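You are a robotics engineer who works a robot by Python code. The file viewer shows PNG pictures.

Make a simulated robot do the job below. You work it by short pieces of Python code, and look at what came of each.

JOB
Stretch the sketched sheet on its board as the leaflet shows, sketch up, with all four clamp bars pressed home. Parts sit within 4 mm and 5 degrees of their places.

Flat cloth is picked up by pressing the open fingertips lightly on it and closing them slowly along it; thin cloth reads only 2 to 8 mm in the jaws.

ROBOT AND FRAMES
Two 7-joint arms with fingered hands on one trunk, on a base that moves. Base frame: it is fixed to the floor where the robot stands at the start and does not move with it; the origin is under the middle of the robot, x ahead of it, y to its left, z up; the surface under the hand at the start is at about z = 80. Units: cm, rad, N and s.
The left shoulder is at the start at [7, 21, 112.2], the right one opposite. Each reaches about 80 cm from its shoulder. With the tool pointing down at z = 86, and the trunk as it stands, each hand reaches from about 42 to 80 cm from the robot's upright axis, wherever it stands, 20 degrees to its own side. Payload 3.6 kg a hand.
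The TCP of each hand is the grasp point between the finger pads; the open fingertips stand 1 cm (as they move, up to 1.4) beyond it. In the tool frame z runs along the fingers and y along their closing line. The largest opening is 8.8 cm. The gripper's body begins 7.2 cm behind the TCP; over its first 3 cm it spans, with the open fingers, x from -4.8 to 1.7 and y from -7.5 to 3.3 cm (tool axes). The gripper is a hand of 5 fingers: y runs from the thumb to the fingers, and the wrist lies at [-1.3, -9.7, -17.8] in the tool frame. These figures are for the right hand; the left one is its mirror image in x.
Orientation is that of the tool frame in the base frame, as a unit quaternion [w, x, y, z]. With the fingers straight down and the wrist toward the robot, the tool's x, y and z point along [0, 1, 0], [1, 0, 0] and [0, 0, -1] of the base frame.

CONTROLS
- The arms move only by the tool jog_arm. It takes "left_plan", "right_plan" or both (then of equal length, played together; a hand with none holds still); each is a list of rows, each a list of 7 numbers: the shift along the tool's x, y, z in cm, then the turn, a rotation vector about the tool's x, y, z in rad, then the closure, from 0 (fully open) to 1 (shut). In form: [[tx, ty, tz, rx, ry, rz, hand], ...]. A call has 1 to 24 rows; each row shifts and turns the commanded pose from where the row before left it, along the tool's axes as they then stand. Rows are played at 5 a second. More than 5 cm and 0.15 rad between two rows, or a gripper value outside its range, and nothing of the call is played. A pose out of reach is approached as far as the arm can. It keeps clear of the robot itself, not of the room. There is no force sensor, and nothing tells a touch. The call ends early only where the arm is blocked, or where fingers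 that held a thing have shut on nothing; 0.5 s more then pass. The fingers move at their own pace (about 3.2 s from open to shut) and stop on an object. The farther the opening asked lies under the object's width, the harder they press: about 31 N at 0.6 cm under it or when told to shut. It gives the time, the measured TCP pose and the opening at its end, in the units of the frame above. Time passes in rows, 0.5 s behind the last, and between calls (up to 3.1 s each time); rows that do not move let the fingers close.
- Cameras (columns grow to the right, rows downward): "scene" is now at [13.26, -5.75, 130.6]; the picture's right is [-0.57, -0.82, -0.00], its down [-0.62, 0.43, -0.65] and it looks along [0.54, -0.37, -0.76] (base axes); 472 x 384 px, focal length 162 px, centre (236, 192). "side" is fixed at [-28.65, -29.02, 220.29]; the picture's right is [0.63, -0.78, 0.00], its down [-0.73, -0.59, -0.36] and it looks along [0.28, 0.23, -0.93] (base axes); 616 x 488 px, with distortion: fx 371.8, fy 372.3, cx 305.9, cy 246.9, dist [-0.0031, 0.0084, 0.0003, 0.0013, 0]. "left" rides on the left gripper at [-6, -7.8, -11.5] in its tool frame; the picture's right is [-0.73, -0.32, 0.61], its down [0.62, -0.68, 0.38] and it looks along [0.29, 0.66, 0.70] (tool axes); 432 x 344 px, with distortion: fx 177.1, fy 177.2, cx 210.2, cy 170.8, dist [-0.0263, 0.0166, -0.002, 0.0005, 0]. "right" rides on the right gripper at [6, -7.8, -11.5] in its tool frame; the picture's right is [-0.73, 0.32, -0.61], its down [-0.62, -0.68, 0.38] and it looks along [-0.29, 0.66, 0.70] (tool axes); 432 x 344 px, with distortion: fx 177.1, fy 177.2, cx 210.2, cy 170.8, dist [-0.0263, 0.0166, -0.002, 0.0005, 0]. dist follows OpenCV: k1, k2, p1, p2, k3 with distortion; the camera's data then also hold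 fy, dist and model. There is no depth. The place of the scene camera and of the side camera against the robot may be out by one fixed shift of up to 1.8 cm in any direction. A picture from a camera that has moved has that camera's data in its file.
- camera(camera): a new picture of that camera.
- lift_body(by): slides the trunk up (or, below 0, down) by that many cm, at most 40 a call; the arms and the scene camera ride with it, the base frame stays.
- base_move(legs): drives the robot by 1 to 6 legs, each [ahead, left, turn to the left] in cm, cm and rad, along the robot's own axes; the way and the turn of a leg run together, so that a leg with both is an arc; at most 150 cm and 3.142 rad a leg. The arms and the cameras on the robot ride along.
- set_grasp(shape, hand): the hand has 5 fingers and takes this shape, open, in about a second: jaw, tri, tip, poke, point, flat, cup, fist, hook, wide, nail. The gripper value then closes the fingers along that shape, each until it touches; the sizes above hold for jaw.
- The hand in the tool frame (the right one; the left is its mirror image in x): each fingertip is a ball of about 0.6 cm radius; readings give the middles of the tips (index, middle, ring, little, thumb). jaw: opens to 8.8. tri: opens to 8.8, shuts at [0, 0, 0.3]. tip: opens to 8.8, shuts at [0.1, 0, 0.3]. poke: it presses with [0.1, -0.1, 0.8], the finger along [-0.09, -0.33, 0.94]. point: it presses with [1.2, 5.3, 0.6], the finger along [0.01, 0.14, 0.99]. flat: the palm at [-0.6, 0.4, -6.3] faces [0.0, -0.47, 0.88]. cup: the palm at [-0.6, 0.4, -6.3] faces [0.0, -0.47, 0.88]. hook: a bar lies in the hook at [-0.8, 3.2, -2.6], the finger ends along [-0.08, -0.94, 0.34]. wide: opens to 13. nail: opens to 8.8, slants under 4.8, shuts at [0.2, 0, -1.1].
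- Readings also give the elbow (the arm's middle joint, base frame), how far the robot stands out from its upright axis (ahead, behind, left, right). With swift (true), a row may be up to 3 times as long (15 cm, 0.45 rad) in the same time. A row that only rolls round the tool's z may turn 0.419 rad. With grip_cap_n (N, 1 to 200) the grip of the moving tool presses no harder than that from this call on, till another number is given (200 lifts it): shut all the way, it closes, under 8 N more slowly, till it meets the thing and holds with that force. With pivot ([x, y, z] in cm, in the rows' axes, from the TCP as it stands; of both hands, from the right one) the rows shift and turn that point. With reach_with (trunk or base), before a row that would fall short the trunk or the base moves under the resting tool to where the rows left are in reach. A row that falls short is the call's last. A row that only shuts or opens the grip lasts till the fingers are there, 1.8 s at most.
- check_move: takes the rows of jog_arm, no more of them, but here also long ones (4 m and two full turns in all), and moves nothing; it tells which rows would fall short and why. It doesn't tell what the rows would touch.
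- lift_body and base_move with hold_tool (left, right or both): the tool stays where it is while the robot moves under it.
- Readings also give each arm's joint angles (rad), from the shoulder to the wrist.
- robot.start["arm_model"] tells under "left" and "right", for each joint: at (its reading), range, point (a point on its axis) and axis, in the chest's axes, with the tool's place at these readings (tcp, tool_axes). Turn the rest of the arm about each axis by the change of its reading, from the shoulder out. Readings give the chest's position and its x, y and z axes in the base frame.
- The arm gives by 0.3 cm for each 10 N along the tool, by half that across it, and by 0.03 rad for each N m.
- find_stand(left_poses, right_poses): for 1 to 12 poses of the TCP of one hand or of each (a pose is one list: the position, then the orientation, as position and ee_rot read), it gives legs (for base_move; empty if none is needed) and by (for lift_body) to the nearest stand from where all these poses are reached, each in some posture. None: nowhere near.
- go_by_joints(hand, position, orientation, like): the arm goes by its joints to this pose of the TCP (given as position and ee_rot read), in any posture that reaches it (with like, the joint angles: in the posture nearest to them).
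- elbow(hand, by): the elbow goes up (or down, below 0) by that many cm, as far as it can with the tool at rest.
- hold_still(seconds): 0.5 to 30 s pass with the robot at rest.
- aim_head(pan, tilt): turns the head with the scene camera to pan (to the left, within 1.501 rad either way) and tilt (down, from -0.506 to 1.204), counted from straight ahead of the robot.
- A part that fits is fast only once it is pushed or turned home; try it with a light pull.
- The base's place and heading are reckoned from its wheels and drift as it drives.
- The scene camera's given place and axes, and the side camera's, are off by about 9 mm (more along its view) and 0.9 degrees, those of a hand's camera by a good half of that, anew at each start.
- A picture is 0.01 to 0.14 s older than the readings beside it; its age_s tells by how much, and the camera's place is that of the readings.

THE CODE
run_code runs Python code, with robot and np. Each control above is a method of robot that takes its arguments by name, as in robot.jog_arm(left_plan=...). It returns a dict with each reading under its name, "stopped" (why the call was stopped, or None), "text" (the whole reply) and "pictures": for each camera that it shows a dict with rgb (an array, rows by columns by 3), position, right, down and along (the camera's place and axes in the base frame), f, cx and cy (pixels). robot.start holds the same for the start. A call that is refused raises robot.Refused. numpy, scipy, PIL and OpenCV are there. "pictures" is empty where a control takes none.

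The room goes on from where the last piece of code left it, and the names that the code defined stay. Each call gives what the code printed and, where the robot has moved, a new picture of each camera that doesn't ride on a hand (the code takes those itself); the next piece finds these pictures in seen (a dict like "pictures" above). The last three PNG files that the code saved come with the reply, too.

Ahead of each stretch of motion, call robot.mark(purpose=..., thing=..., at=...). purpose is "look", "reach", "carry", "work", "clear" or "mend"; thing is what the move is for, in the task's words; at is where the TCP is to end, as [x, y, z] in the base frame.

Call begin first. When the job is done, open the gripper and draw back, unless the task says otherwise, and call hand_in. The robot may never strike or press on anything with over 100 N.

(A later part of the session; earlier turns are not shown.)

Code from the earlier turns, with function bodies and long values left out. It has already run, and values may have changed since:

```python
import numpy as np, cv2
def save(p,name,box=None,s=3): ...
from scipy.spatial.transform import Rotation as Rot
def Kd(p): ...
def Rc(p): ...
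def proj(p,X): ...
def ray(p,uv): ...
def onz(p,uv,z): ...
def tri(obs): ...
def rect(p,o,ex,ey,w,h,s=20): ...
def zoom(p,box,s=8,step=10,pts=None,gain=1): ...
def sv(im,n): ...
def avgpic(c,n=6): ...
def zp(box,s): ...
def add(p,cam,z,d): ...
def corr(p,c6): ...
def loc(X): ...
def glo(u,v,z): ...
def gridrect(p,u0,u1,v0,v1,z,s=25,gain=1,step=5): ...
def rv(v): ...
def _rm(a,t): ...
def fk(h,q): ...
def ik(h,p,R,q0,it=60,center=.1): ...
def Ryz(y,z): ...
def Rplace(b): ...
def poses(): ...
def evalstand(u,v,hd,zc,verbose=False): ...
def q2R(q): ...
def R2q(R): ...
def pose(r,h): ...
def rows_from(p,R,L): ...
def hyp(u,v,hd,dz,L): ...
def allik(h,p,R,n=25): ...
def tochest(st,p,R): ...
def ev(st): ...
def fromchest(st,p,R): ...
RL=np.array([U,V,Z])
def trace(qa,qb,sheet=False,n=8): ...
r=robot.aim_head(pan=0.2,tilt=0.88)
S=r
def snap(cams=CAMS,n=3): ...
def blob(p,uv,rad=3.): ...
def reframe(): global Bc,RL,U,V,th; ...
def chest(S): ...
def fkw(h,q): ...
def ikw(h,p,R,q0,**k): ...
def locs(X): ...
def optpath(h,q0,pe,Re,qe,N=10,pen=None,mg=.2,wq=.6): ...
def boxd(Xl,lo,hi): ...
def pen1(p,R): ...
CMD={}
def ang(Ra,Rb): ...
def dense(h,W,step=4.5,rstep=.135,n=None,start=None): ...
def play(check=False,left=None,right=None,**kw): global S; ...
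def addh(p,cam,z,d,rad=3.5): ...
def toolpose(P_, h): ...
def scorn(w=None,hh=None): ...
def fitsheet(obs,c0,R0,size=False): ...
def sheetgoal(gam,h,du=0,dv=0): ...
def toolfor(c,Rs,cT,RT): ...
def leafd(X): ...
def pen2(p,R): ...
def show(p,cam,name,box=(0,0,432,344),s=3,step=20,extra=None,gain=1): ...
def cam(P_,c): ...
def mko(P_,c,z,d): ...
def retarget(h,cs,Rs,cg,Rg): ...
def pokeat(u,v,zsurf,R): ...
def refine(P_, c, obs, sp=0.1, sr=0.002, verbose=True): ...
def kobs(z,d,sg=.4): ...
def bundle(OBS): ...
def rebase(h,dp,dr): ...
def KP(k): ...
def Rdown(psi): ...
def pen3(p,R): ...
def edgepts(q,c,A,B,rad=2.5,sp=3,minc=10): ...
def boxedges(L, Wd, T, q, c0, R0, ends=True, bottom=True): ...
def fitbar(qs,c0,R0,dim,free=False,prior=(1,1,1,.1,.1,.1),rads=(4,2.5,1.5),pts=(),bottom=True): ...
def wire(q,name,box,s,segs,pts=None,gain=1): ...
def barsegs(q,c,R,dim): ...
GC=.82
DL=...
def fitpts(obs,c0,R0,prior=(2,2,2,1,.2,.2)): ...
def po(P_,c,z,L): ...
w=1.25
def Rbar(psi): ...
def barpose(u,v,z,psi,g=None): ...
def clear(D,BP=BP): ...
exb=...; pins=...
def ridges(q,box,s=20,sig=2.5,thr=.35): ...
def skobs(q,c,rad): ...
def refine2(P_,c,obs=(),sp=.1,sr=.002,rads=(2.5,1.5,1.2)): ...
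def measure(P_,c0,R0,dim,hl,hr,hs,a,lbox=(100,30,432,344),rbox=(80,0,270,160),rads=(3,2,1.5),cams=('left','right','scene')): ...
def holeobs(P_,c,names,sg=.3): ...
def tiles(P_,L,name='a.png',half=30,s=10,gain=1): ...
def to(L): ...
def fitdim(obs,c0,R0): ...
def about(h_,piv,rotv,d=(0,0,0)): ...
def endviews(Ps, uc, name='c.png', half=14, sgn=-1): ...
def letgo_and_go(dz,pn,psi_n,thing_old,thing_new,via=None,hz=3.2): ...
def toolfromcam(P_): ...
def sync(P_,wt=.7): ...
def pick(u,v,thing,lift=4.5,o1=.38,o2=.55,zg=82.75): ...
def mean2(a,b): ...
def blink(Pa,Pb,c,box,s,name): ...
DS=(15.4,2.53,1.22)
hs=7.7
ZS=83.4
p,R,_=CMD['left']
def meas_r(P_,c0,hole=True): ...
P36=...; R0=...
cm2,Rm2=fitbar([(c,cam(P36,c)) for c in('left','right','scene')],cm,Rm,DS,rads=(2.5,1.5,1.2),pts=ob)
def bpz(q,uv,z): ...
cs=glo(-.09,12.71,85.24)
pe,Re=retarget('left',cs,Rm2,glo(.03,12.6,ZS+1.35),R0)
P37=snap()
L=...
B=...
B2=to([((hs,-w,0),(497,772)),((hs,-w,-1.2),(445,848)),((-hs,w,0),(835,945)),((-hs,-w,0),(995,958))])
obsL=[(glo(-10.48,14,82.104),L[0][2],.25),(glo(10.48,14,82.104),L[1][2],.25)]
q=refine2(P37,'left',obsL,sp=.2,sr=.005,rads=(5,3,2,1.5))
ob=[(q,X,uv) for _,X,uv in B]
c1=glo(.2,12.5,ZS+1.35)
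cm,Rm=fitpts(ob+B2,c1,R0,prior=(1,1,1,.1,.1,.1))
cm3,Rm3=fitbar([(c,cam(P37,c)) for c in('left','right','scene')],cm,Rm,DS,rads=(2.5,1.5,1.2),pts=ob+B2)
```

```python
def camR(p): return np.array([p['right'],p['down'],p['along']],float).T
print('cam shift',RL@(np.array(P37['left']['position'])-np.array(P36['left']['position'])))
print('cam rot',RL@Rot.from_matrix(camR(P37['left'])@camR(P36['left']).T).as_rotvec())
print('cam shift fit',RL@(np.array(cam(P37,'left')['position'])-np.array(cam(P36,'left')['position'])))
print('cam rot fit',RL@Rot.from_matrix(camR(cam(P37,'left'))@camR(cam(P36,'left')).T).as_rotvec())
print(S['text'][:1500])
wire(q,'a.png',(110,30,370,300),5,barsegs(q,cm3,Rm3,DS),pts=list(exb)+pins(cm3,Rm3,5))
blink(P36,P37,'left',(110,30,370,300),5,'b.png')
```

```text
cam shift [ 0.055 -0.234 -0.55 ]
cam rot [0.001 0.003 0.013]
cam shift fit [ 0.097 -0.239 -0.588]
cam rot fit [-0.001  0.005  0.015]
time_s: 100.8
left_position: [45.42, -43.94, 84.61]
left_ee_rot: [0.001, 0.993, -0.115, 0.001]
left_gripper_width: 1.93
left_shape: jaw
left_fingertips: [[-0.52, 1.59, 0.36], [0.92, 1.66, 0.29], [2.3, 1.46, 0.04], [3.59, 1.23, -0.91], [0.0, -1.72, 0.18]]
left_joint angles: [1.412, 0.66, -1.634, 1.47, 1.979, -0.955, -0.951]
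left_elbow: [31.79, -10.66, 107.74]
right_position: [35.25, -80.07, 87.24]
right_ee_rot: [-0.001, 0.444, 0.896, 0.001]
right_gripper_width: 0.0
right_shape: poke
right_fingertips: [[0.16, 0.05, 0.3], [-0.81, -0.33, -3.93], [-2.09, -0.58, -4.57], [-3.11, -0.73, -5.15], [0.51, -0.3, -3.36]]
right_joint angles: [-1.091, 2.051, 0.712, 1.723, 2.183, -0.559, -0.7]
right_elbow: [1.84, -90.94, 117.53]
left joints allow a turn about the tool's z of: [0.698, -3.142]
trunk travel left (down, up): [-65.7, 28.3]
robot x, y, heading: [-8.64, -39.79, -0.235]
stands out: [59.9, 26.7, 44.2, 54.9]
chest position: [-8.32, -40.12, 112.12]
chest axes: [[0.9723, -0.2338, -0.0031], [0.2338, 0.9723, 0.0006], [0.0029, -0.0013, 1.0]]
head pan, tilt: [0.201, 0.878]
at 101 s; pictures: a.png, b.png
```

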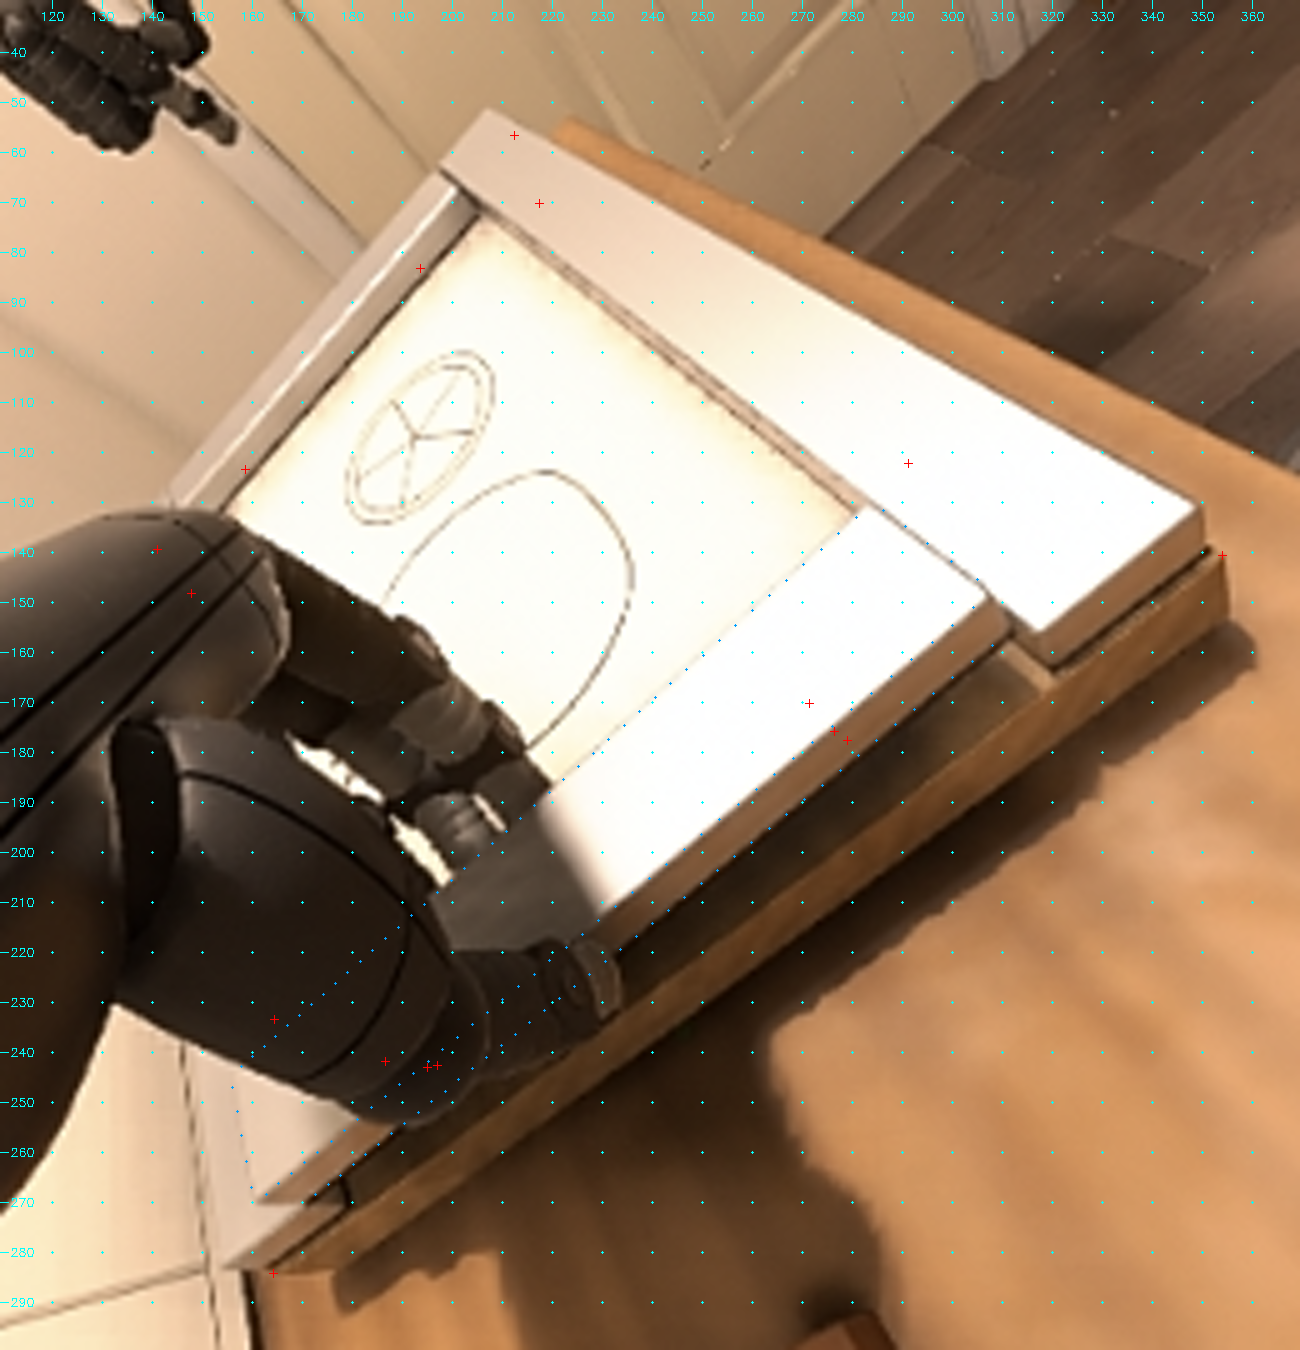

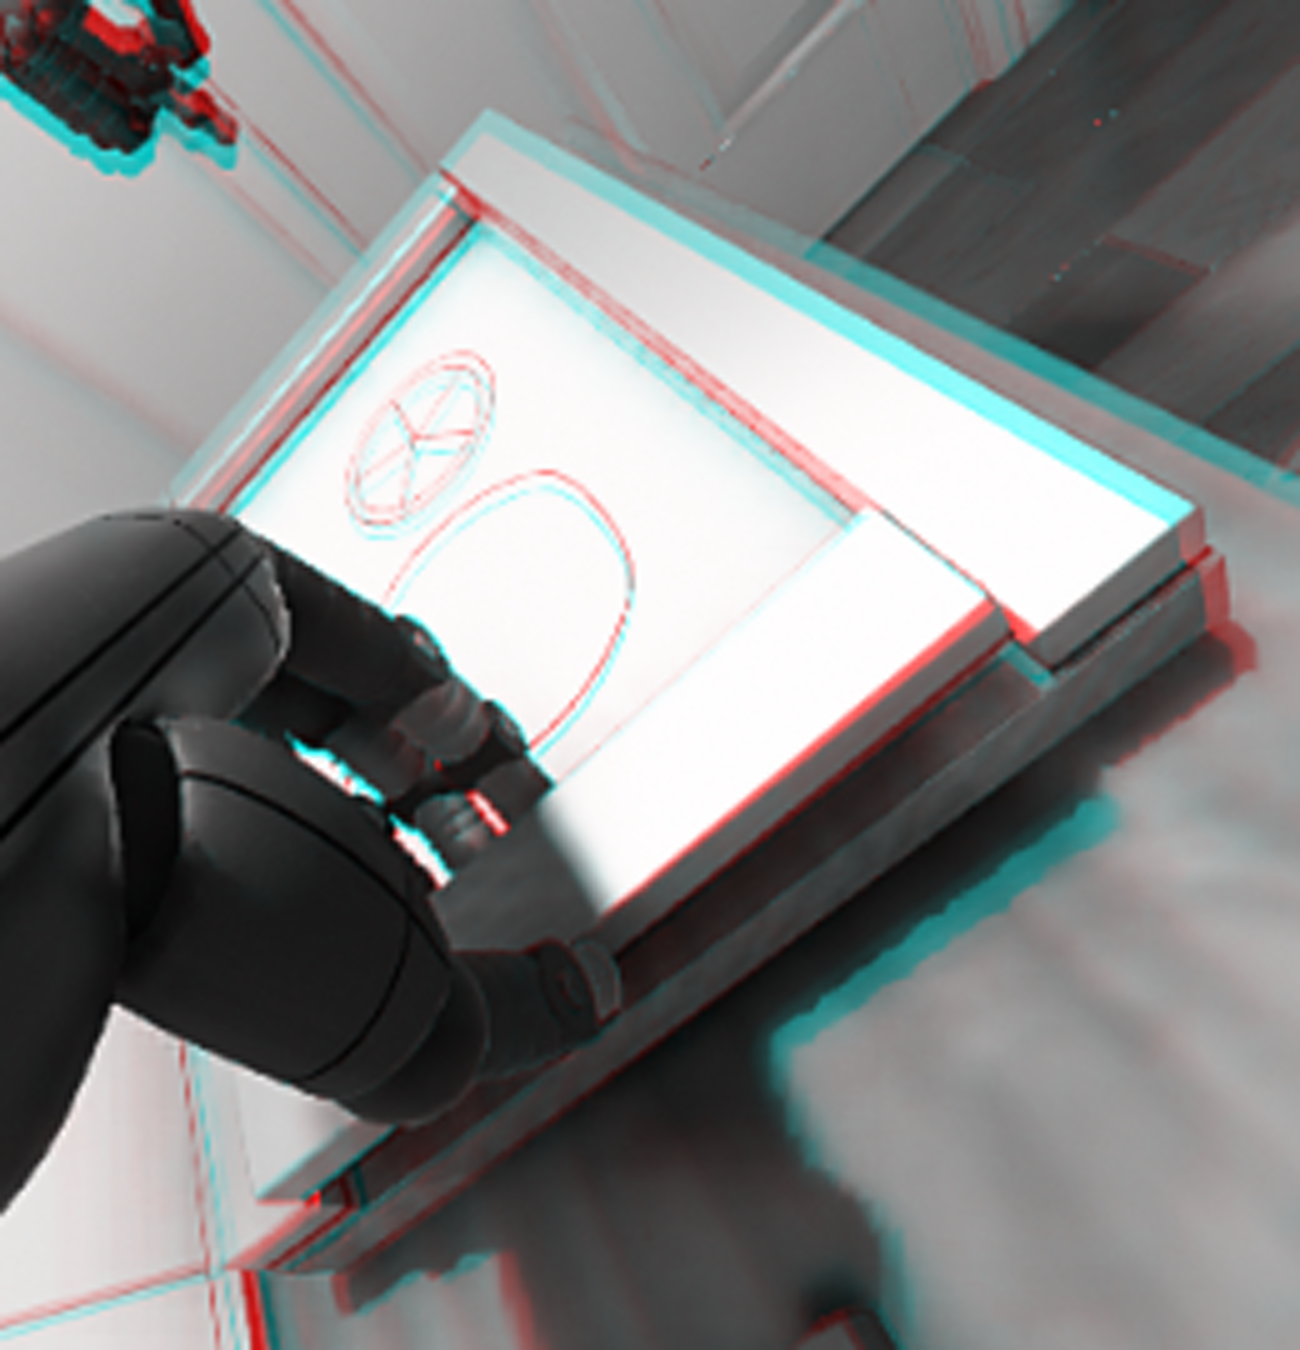

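```python
cs=glo(.02,12.5,84.64)
Rs=rv(RL.T@np.array([0,-.008,.026]))@R0
pe,Re=retarget('left',cs,Rs,glo(.03,12.6,84.62),R0)
robot.mark(purpose='carry',thing='second short clamp bar',at=[float(x) for x in pe])
play(left=dense('left',[(pe,Re,GC)],n=2))
P38=snap()
refine2(P38,'left',rads=(5,3,2,1.5));refine2(P38,'right',rads=(5,3,2,1.5));refine2(P38,'scene')
tiles(P38,[('left',glo(-8.5,13.2,83.4),40),('left',glo(8.5,13.9,83),20),('right',glo(6,12.6,83),20),('scene',glo(-6,12.6,83.5),15)],'a.png')
```

```text
2 rows; t 101.7 stopped: None chest z 112.12 []
left at [ 0.13 12.56 84.56] err [ 0.1  -0.07  0.02] rot err [-0.005 -0.001 -0.001] w 1.93 q [1.405, 0.653, -1.621, 1.449, 2.004, -0.983, -0.991] 
  tips [[-0.52, 1.59, 0.36], [0.92, 1.66, 0.29], [2.3, 1.46, 0.04], [3.59, 1.23, -0.91], [0.0, -1.72, 0.18]]
left fix [ 0.04   0.096  0.004  0.001 -0.     0.   ] pts [] sketch (82, np.float64(0.17))
right fix [ 0.085 -0.068 -0.014 -0.001 -0.001 -0.001] pts [] sketch (137, np.float64(0.14))
scene fix [-0.023 -0.029  0.009 -0.001  0.001  0.   ] pts [] sketch (163, np.float64(0.18))
at 102 s; pictures: scene, side, a.png
```

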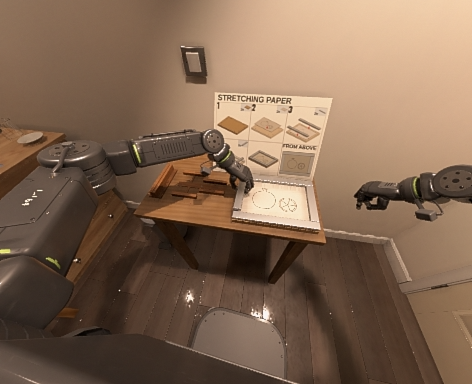

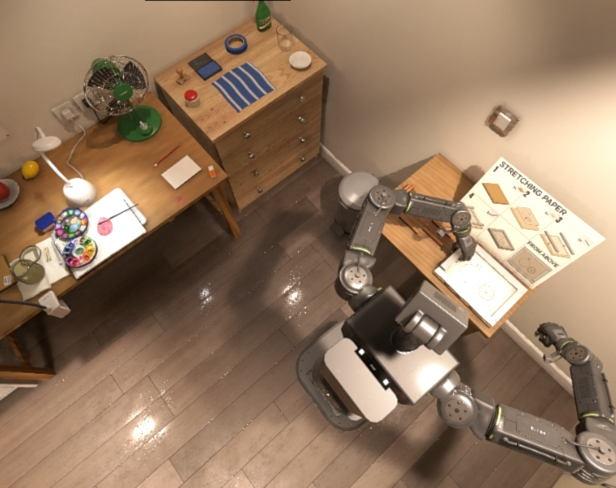

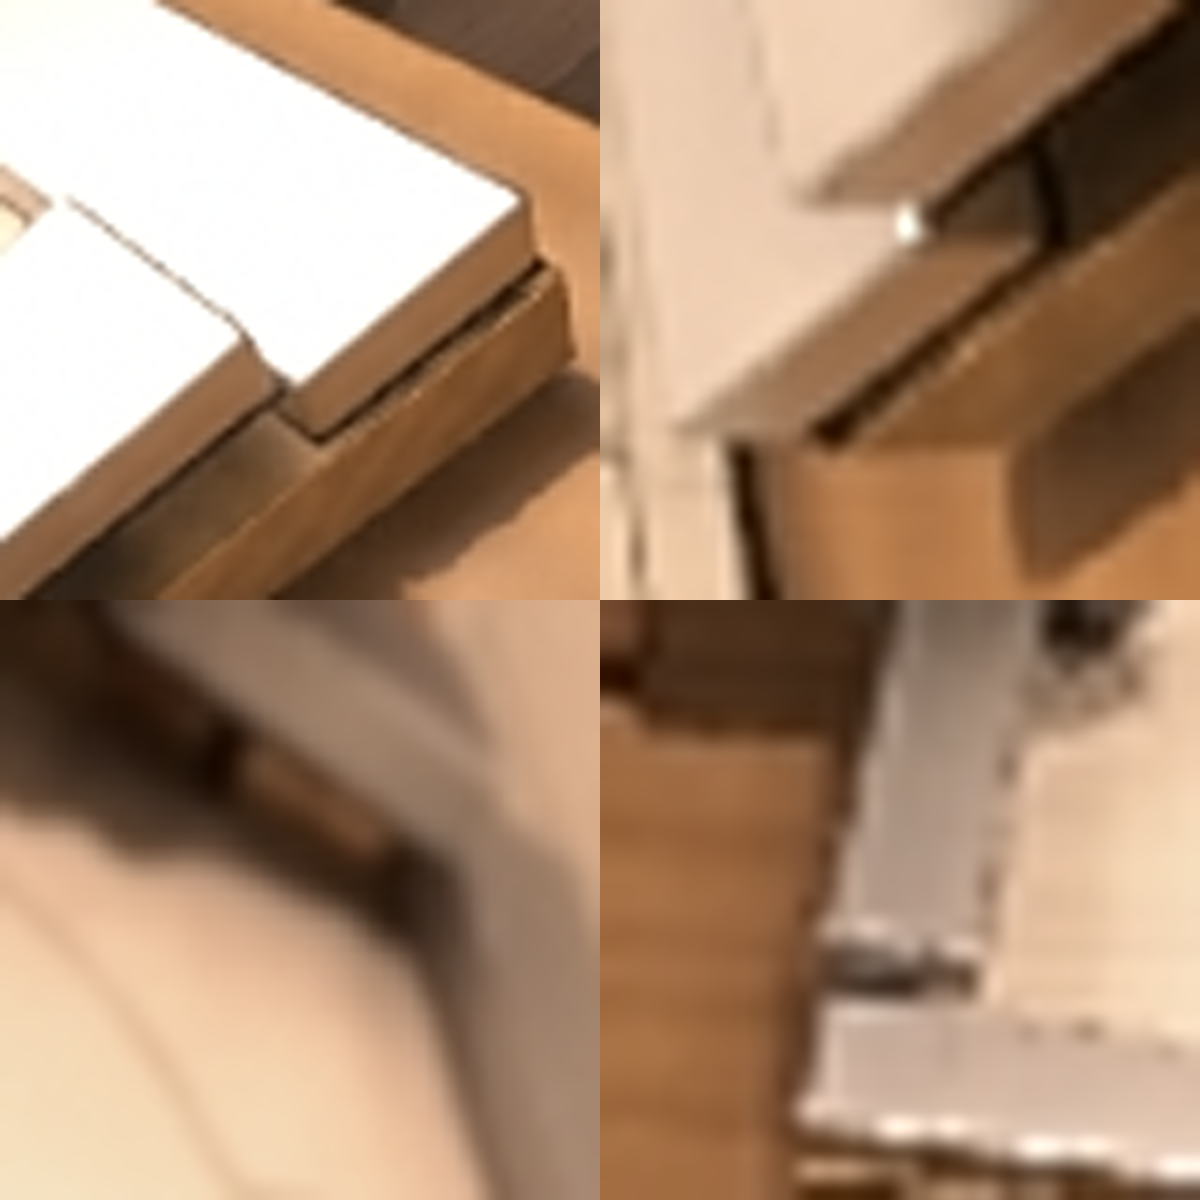

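```python
L=to([((0,0,0),(561,272)),((0,0,0),(835,450)),((0,0,0),(523,199)),((0,0,0),(297,385)),((0,0,0),(676,432)),((0,0,0),(912,247))])
B=to([((-hs,w,0),(245,335)),((-hs,w,-1.2),(278,380)),((-hs,-w,0),(62,196)),((hs,w,0),(795,198)),((hs,w,-1.2),(925,213))])
B2=to([((hs,-w,0),(500,785)),((hs,-w,-1.2),(445,855)),((-hs,w,0),(820,935)),((-hs,-w,0),(980,955))])
obsL=[(glo(-10.48,14,82.104),L[0][2],.25),(glo(10.48,14,82.104),L[1][2],.25)]
q=refine2(P38,'left',obsL,sp=.2,sr=.005,rads=(5,3,2,1.5))
for (qq,_,uv),z in zip(L,(82.104,82.104,83.42,83.42,83.42,83.42)): print(uv,bpz(q,uv,z))
ob=[(q,X,uv) for _,X,uv in B]
c1=glo(0,12.6,84.6)
cm,Rm=fitpts(ob+B2,c1,R0,prior=(1,1,1,.1,.1,.1))
cmL,RmL=fitbar([('left',q)],cm,Rm,DS,rads=(2.5,1.5,1.2),pts=ob)
cm3,Rm3=fitbar([(c,cam(P38,c)) for c in('left','right','scene')],cm,Rm,DS,rads=(2.5,1.5,1.2),pts=ob+B2)
wire(q,'a.png',(110,30,370,300),5,barsegs(q,cm3,Rm3,DS),pts=list(exb)+pins(cm3,Rm3,5))
blink(P37,P38,'left',(110,30,370,300),5,'b.png')
```

```text
left fix [ 0.025  0.148 -0.153  0.001 -0.001 -0.002] pts [ 0.1  0.1 -0.1 -0. ] sketch (84, np.float64(0.18))
[349.3   139.767] [-10.48  14.  ]
[164.167 286.5  ] [10.48 14.  ]
[344.233 130.033] [-10.35  13.84]
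[314.1   154.833] [-7.9  13.84]
[153.567 285.3  ] [10.42 13.85]
[169.3   272.967] [ 8.06 13.88]
res [ 0.2 -1.1 -0.1  1.1  0.3 -0.4 -0.8  0.6  1.  -0.3  0.7 -0.3  1.   1.3  0.5  0.2 -0.   0.3]
top centre [-0.014 12.594 84.769] axis [ 1.    -0.001 -0.009] up [ 0.009 -0.005  1.   ]
edges [('l', 0, 11, 0.02), ('l', 1, 6, -0.31), ('l', 2, 20, 0.1), ('l', 3, 4, 0.46), ('l', 4, 20, -0.03)]
top centre [-0.021 12.564 84.709] axis [ 1.     0.002 -0.   ] up [0.    0.017 1.   ] dim [15.4   2.53  1.22] sd [0.019 0.017 0.027 0.007 0.006 0.003]
edges [('l', 0, 10, 0.19), ('l', 1, 3, -0.22), ('l', 2, 20, 0.09), ('l', 3, 4, 0.57), ('l', 4, 20, -0.07), ('r', 0, 4, 0.47), ('r', 2, 10, 0.29), ('r', 4, 3, 0.35), ('s', 0, 9, -0.29), ('s', 1, 3, 0.1), ('s', 2, 10, -0.12), ('s', 3, 9, 0.27), ('s', 4, 2, 0.43)]
top centre [-0.019 12.596 84.761] axis [ 1.    -0.001 -0.005] up [0.005 0.018 1.   ] dim [15.4   2.53  1.22] sd [0.012 0.011 0.018 0.006 0.003 0.002]
at 102 s; pictures: a.png, b.png
```

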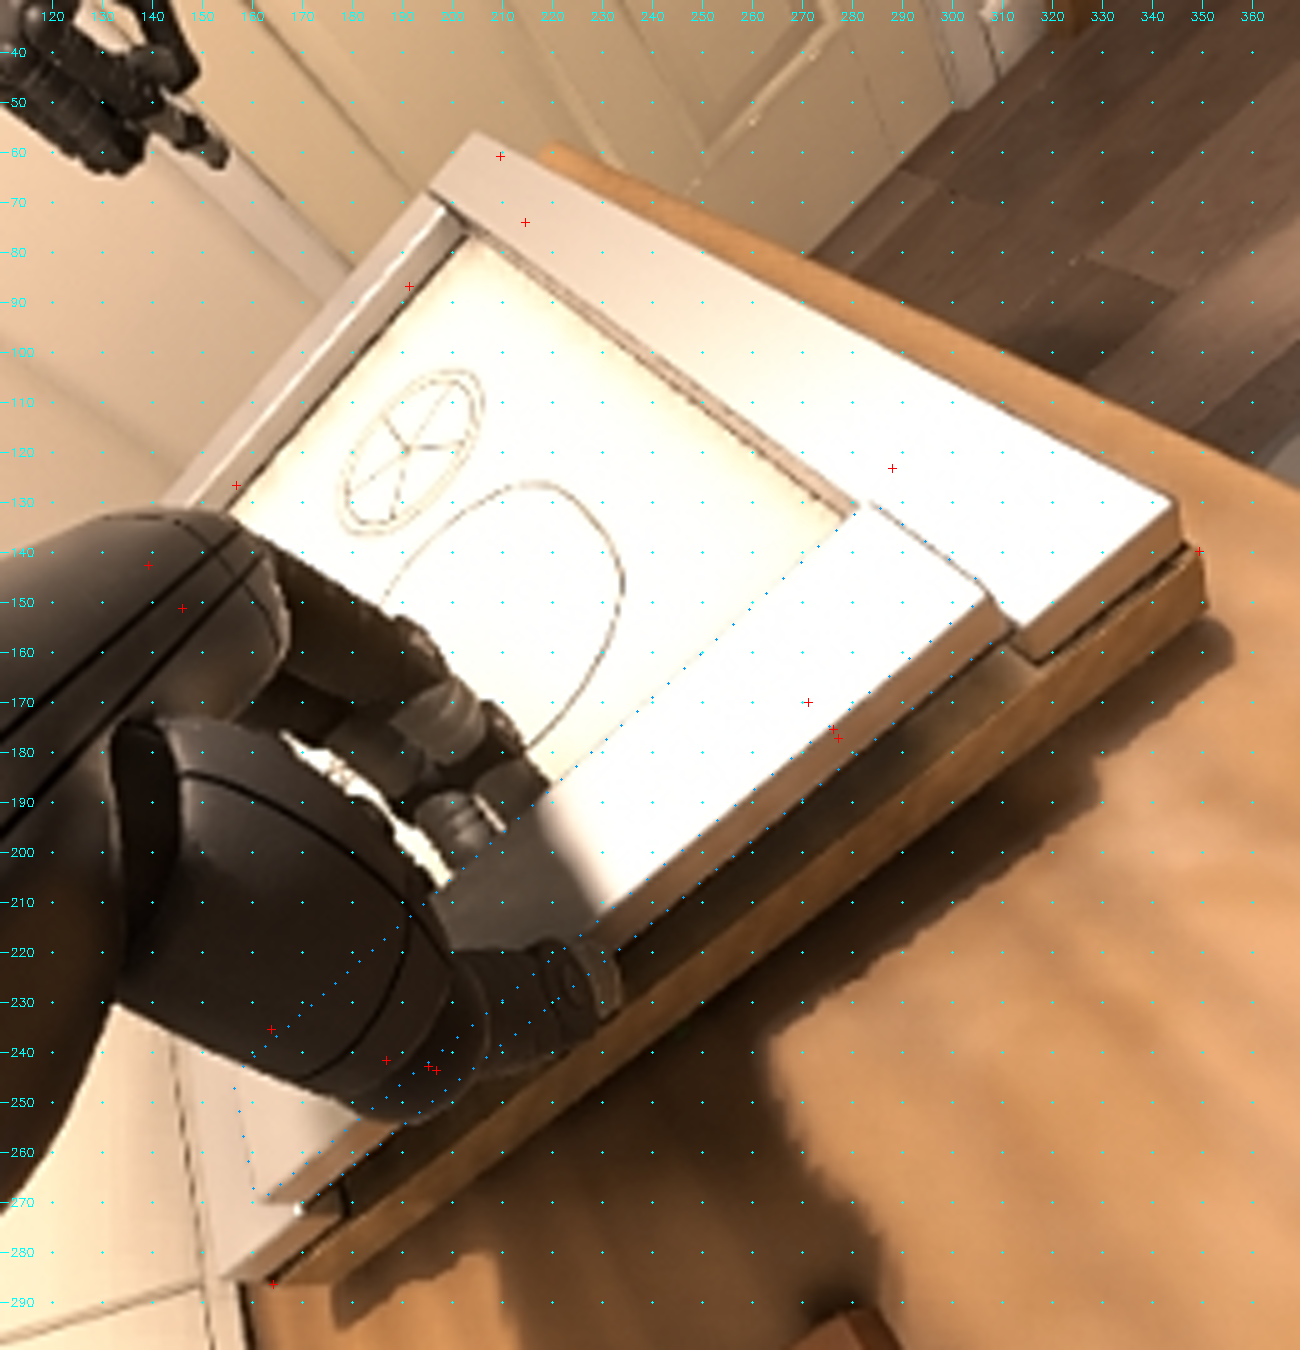

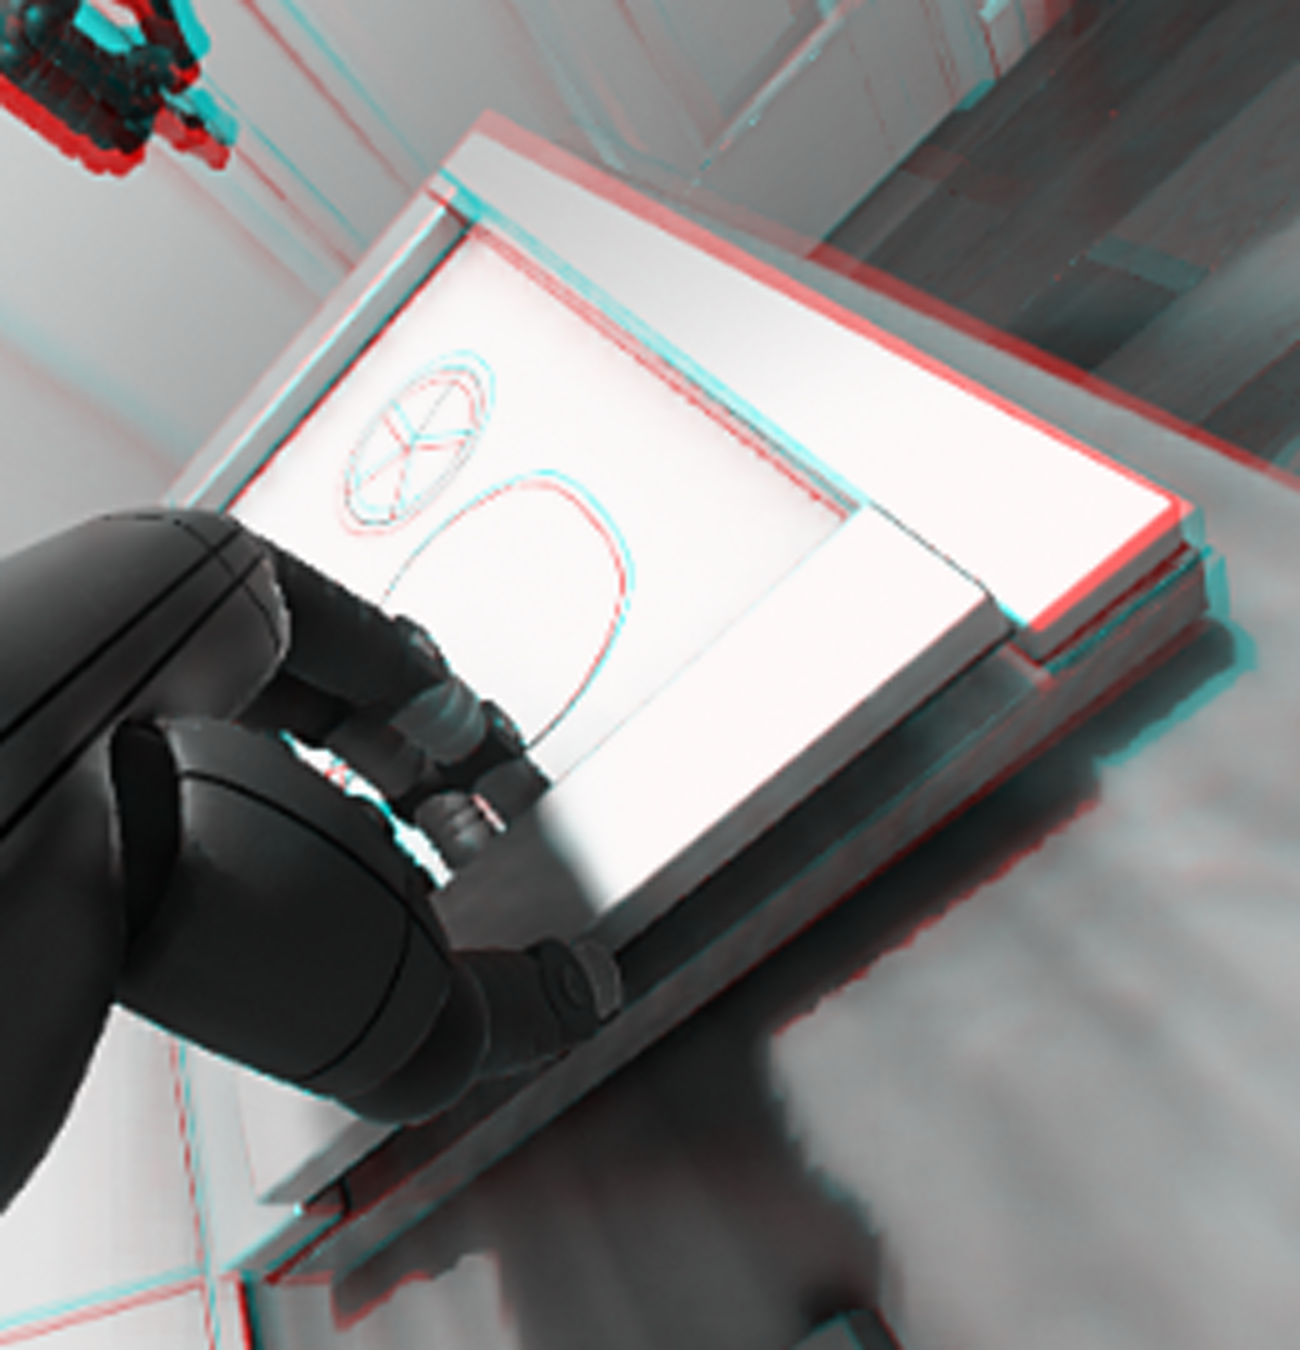

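```python
pc=CMD['left'][0].copy()
D=[about('left',pc,(0,0,0),(.04,.01,-z)) for z in(.2,.45,.7,.95)]
robot.mark(purpose='carry',thing='second short clamp bar',at=[float(x) for x in D[-1][0]])
play(left=D)
P39=snap()
refine2(P39,'left',rads=(5,3,2,1.5));refine2(P39,'right',rads=(5,3,2,1.5));refine2(P39,'scene')
tiles(P39,[('left',glo(-8.5,13.2,83.4),40),('left',glo(8.5,13.9,83),20),('right',glo(6,12.6,83),20),('scene',glo(-6,12.6,83.5),15)],'a.png')
blink(P38,P39,'left',(110,30,370,300),5,'b.png')
```

```text
4 rows; t 103.2 stopped: None chest z 112.12 []
left at [ 0.24 12.46 83.67] err [ 0.17 -0.18  0.08] rot err [-0.003 -0.001 -0.003] w 1.89 q [1.384, 0.648, -1.62, 1.433, 1.998, -0.974, -1.007] 
  tips [[-0.52, 1.59, 0.36], [0.92, 1.66, 0.29], [2.3, 1.46, 0.04], [3.59, 1.23, -0.91], [0.0, -1.72, 0.18]]
left fix [-0.03   0.121 -0.007  0.001  0.001  0.   ] pts [] sketch (114, np.float64(0.25))
right fix [ 0.086 -0.074 -0.016 -0.001 -0.001 -0.001] pts [] sketch (138, np.float64(0.13))
scene fix [-0.024 -0.031  0.009 -0.001  0.001  0.   ] pts [] sketch (161, np.float64(0.18))
at 103 s; pictures: scene, side, a.png, b.png
```

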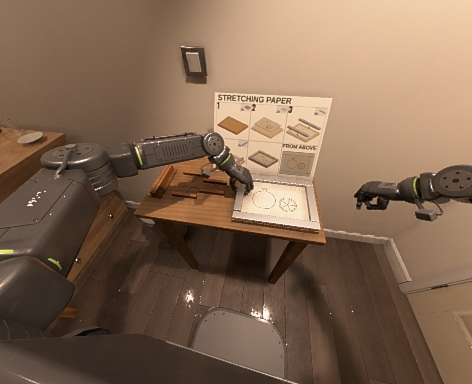

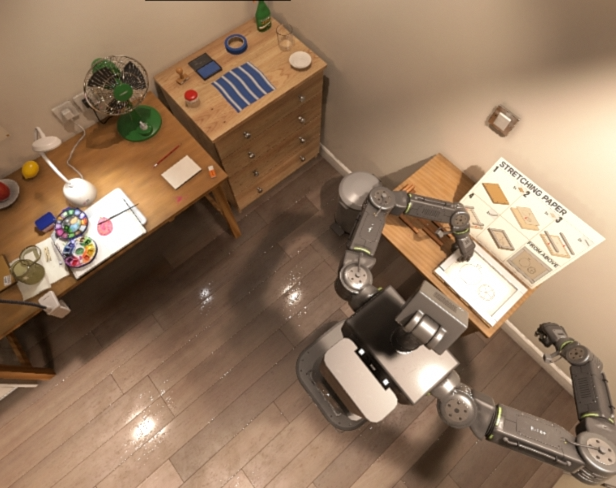

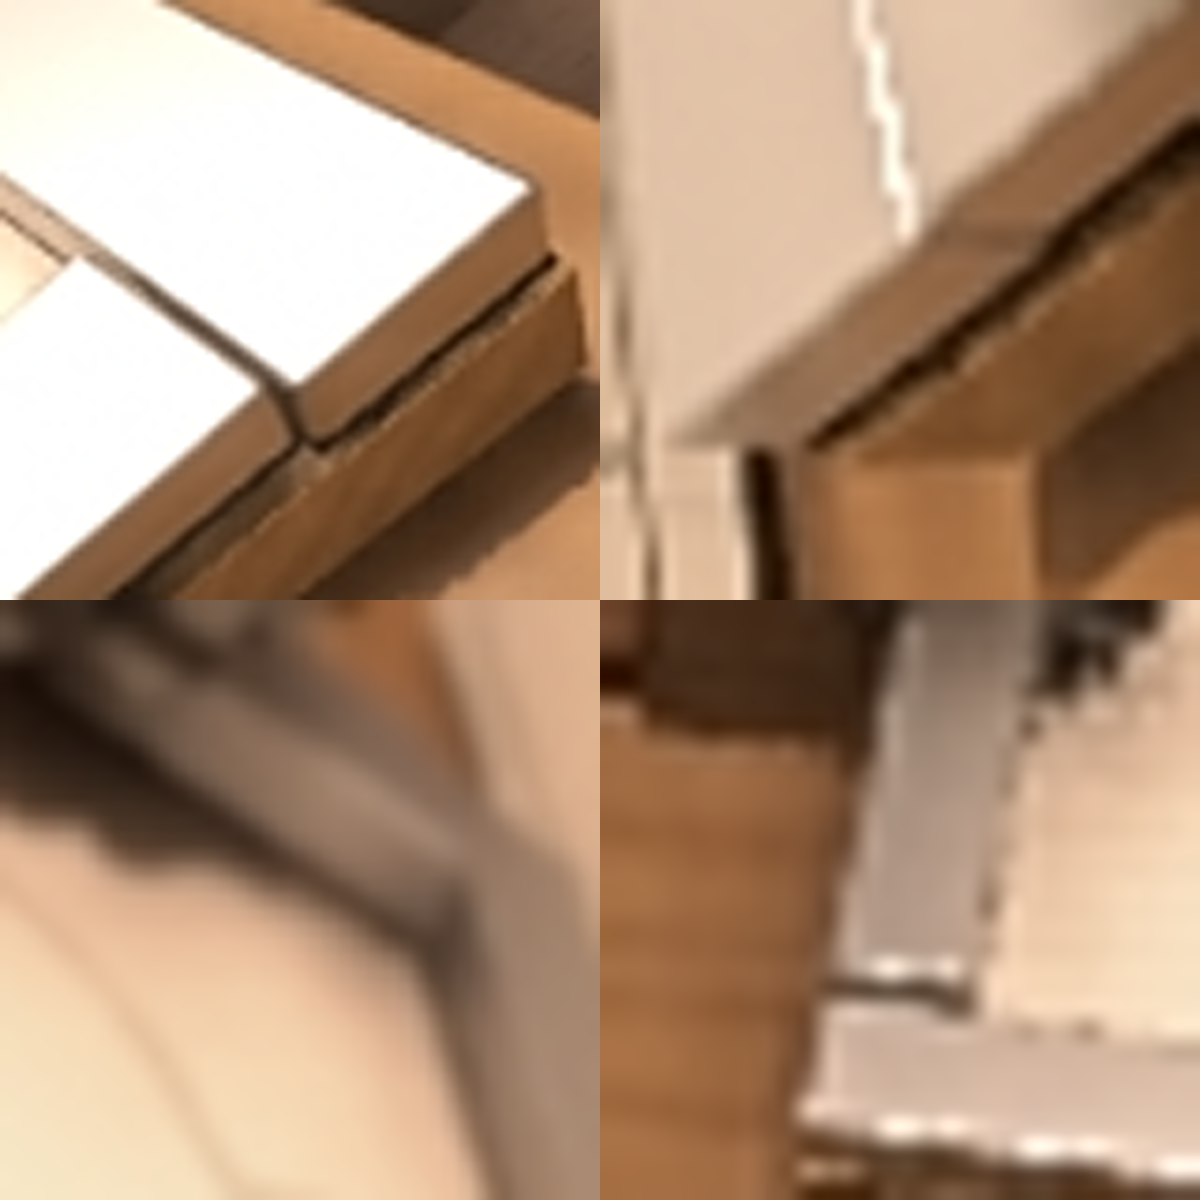

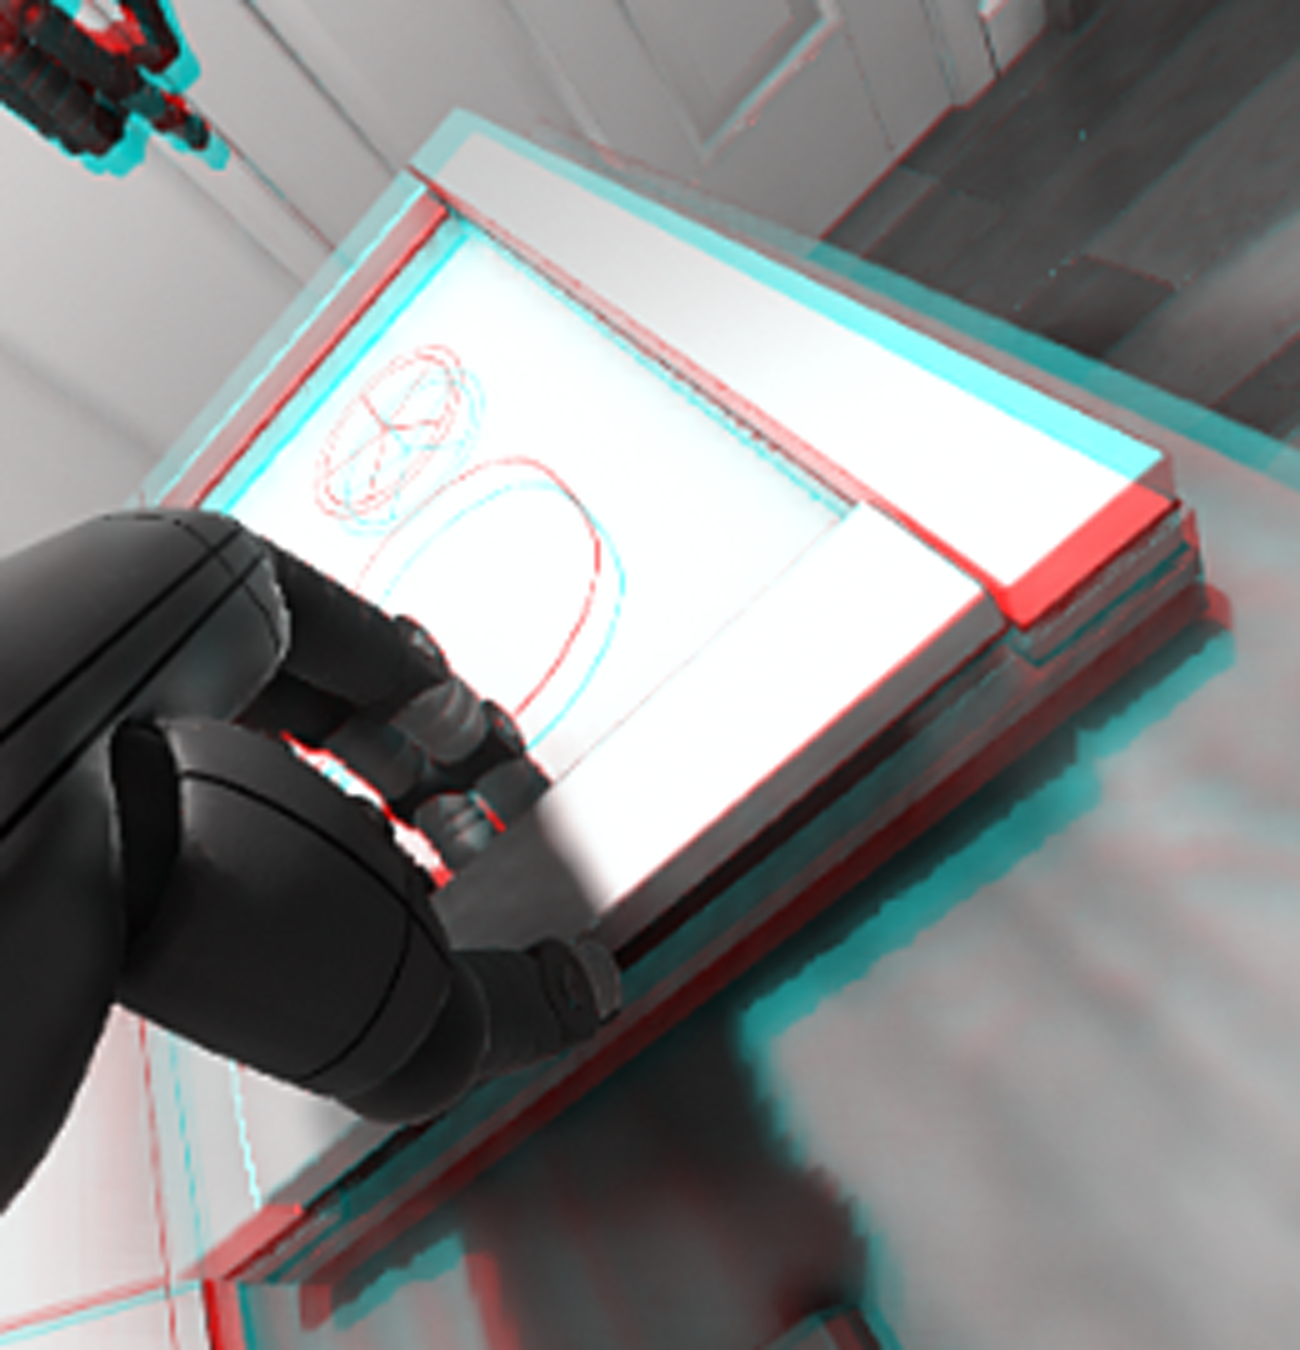

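```python
pc=CMD['left'][0].copy()
D=[about('left',pc,(0,0,0),(-.03*min(1,z),.04*min(1,z),-z)) for z in(.3,.6,.9,1.2,1.5)]
robot.mark(purpose='work',thing='second short clamp bar',at=[float(x) for x in glo(.1,12.6,83.2)])
play(left=D)
P40=snap()
refine2(P40,'left',rads=(5,3,2,1.5));refine2(P40,'right',rads=(5,3,2,1.5));refine2(P40,'scene')
tiles(P40,[('left',glo(-8.5,13.2,83.4),40),('left',glo(8.5,13.9,83),20),('right',glo(6,12.6,83),20),('scene',glo(-6,12.6,83.5),15)],'a.png')
blink(P39,P40,'left',(110,30,370,300),5,'b.png')
```

```text
5 rows; t 104.9 stopped: None chest z 112.14 []
left at [ 0.16 12.46 83.01] err [ 0.12 -0.22  0.92] rot err [-0.007 -0.007  0.001] w 1.94 q [1.379, 0.639, -1.639, 1.417, 2.011, -0.953, -1.03] 
  tips [[-0.52, 1.59, 0.36], [0.92, 1.66, 0.29], [2.36, 1.49, -0.02], [3.59, 1.23, -0.91], [-0.09, -1.76, 0.29]]
left fix [ 0.008  0.011 -0.017 -0.     0.     0.   ] pts [] sketch (101, np.float64(0.21))
right fix [ 0.052 -0.136 -0.073 -0.002 -0.    -0.001] pts [] sketch (143, np.float64(0.11))
scene fix [-0.029 -0.03   0.008 -0.001  0.001  0.   ] pts [] sketch (154, np.float64(0.2))
at 105 s; pictures: scene, side, a.png, b.png
```

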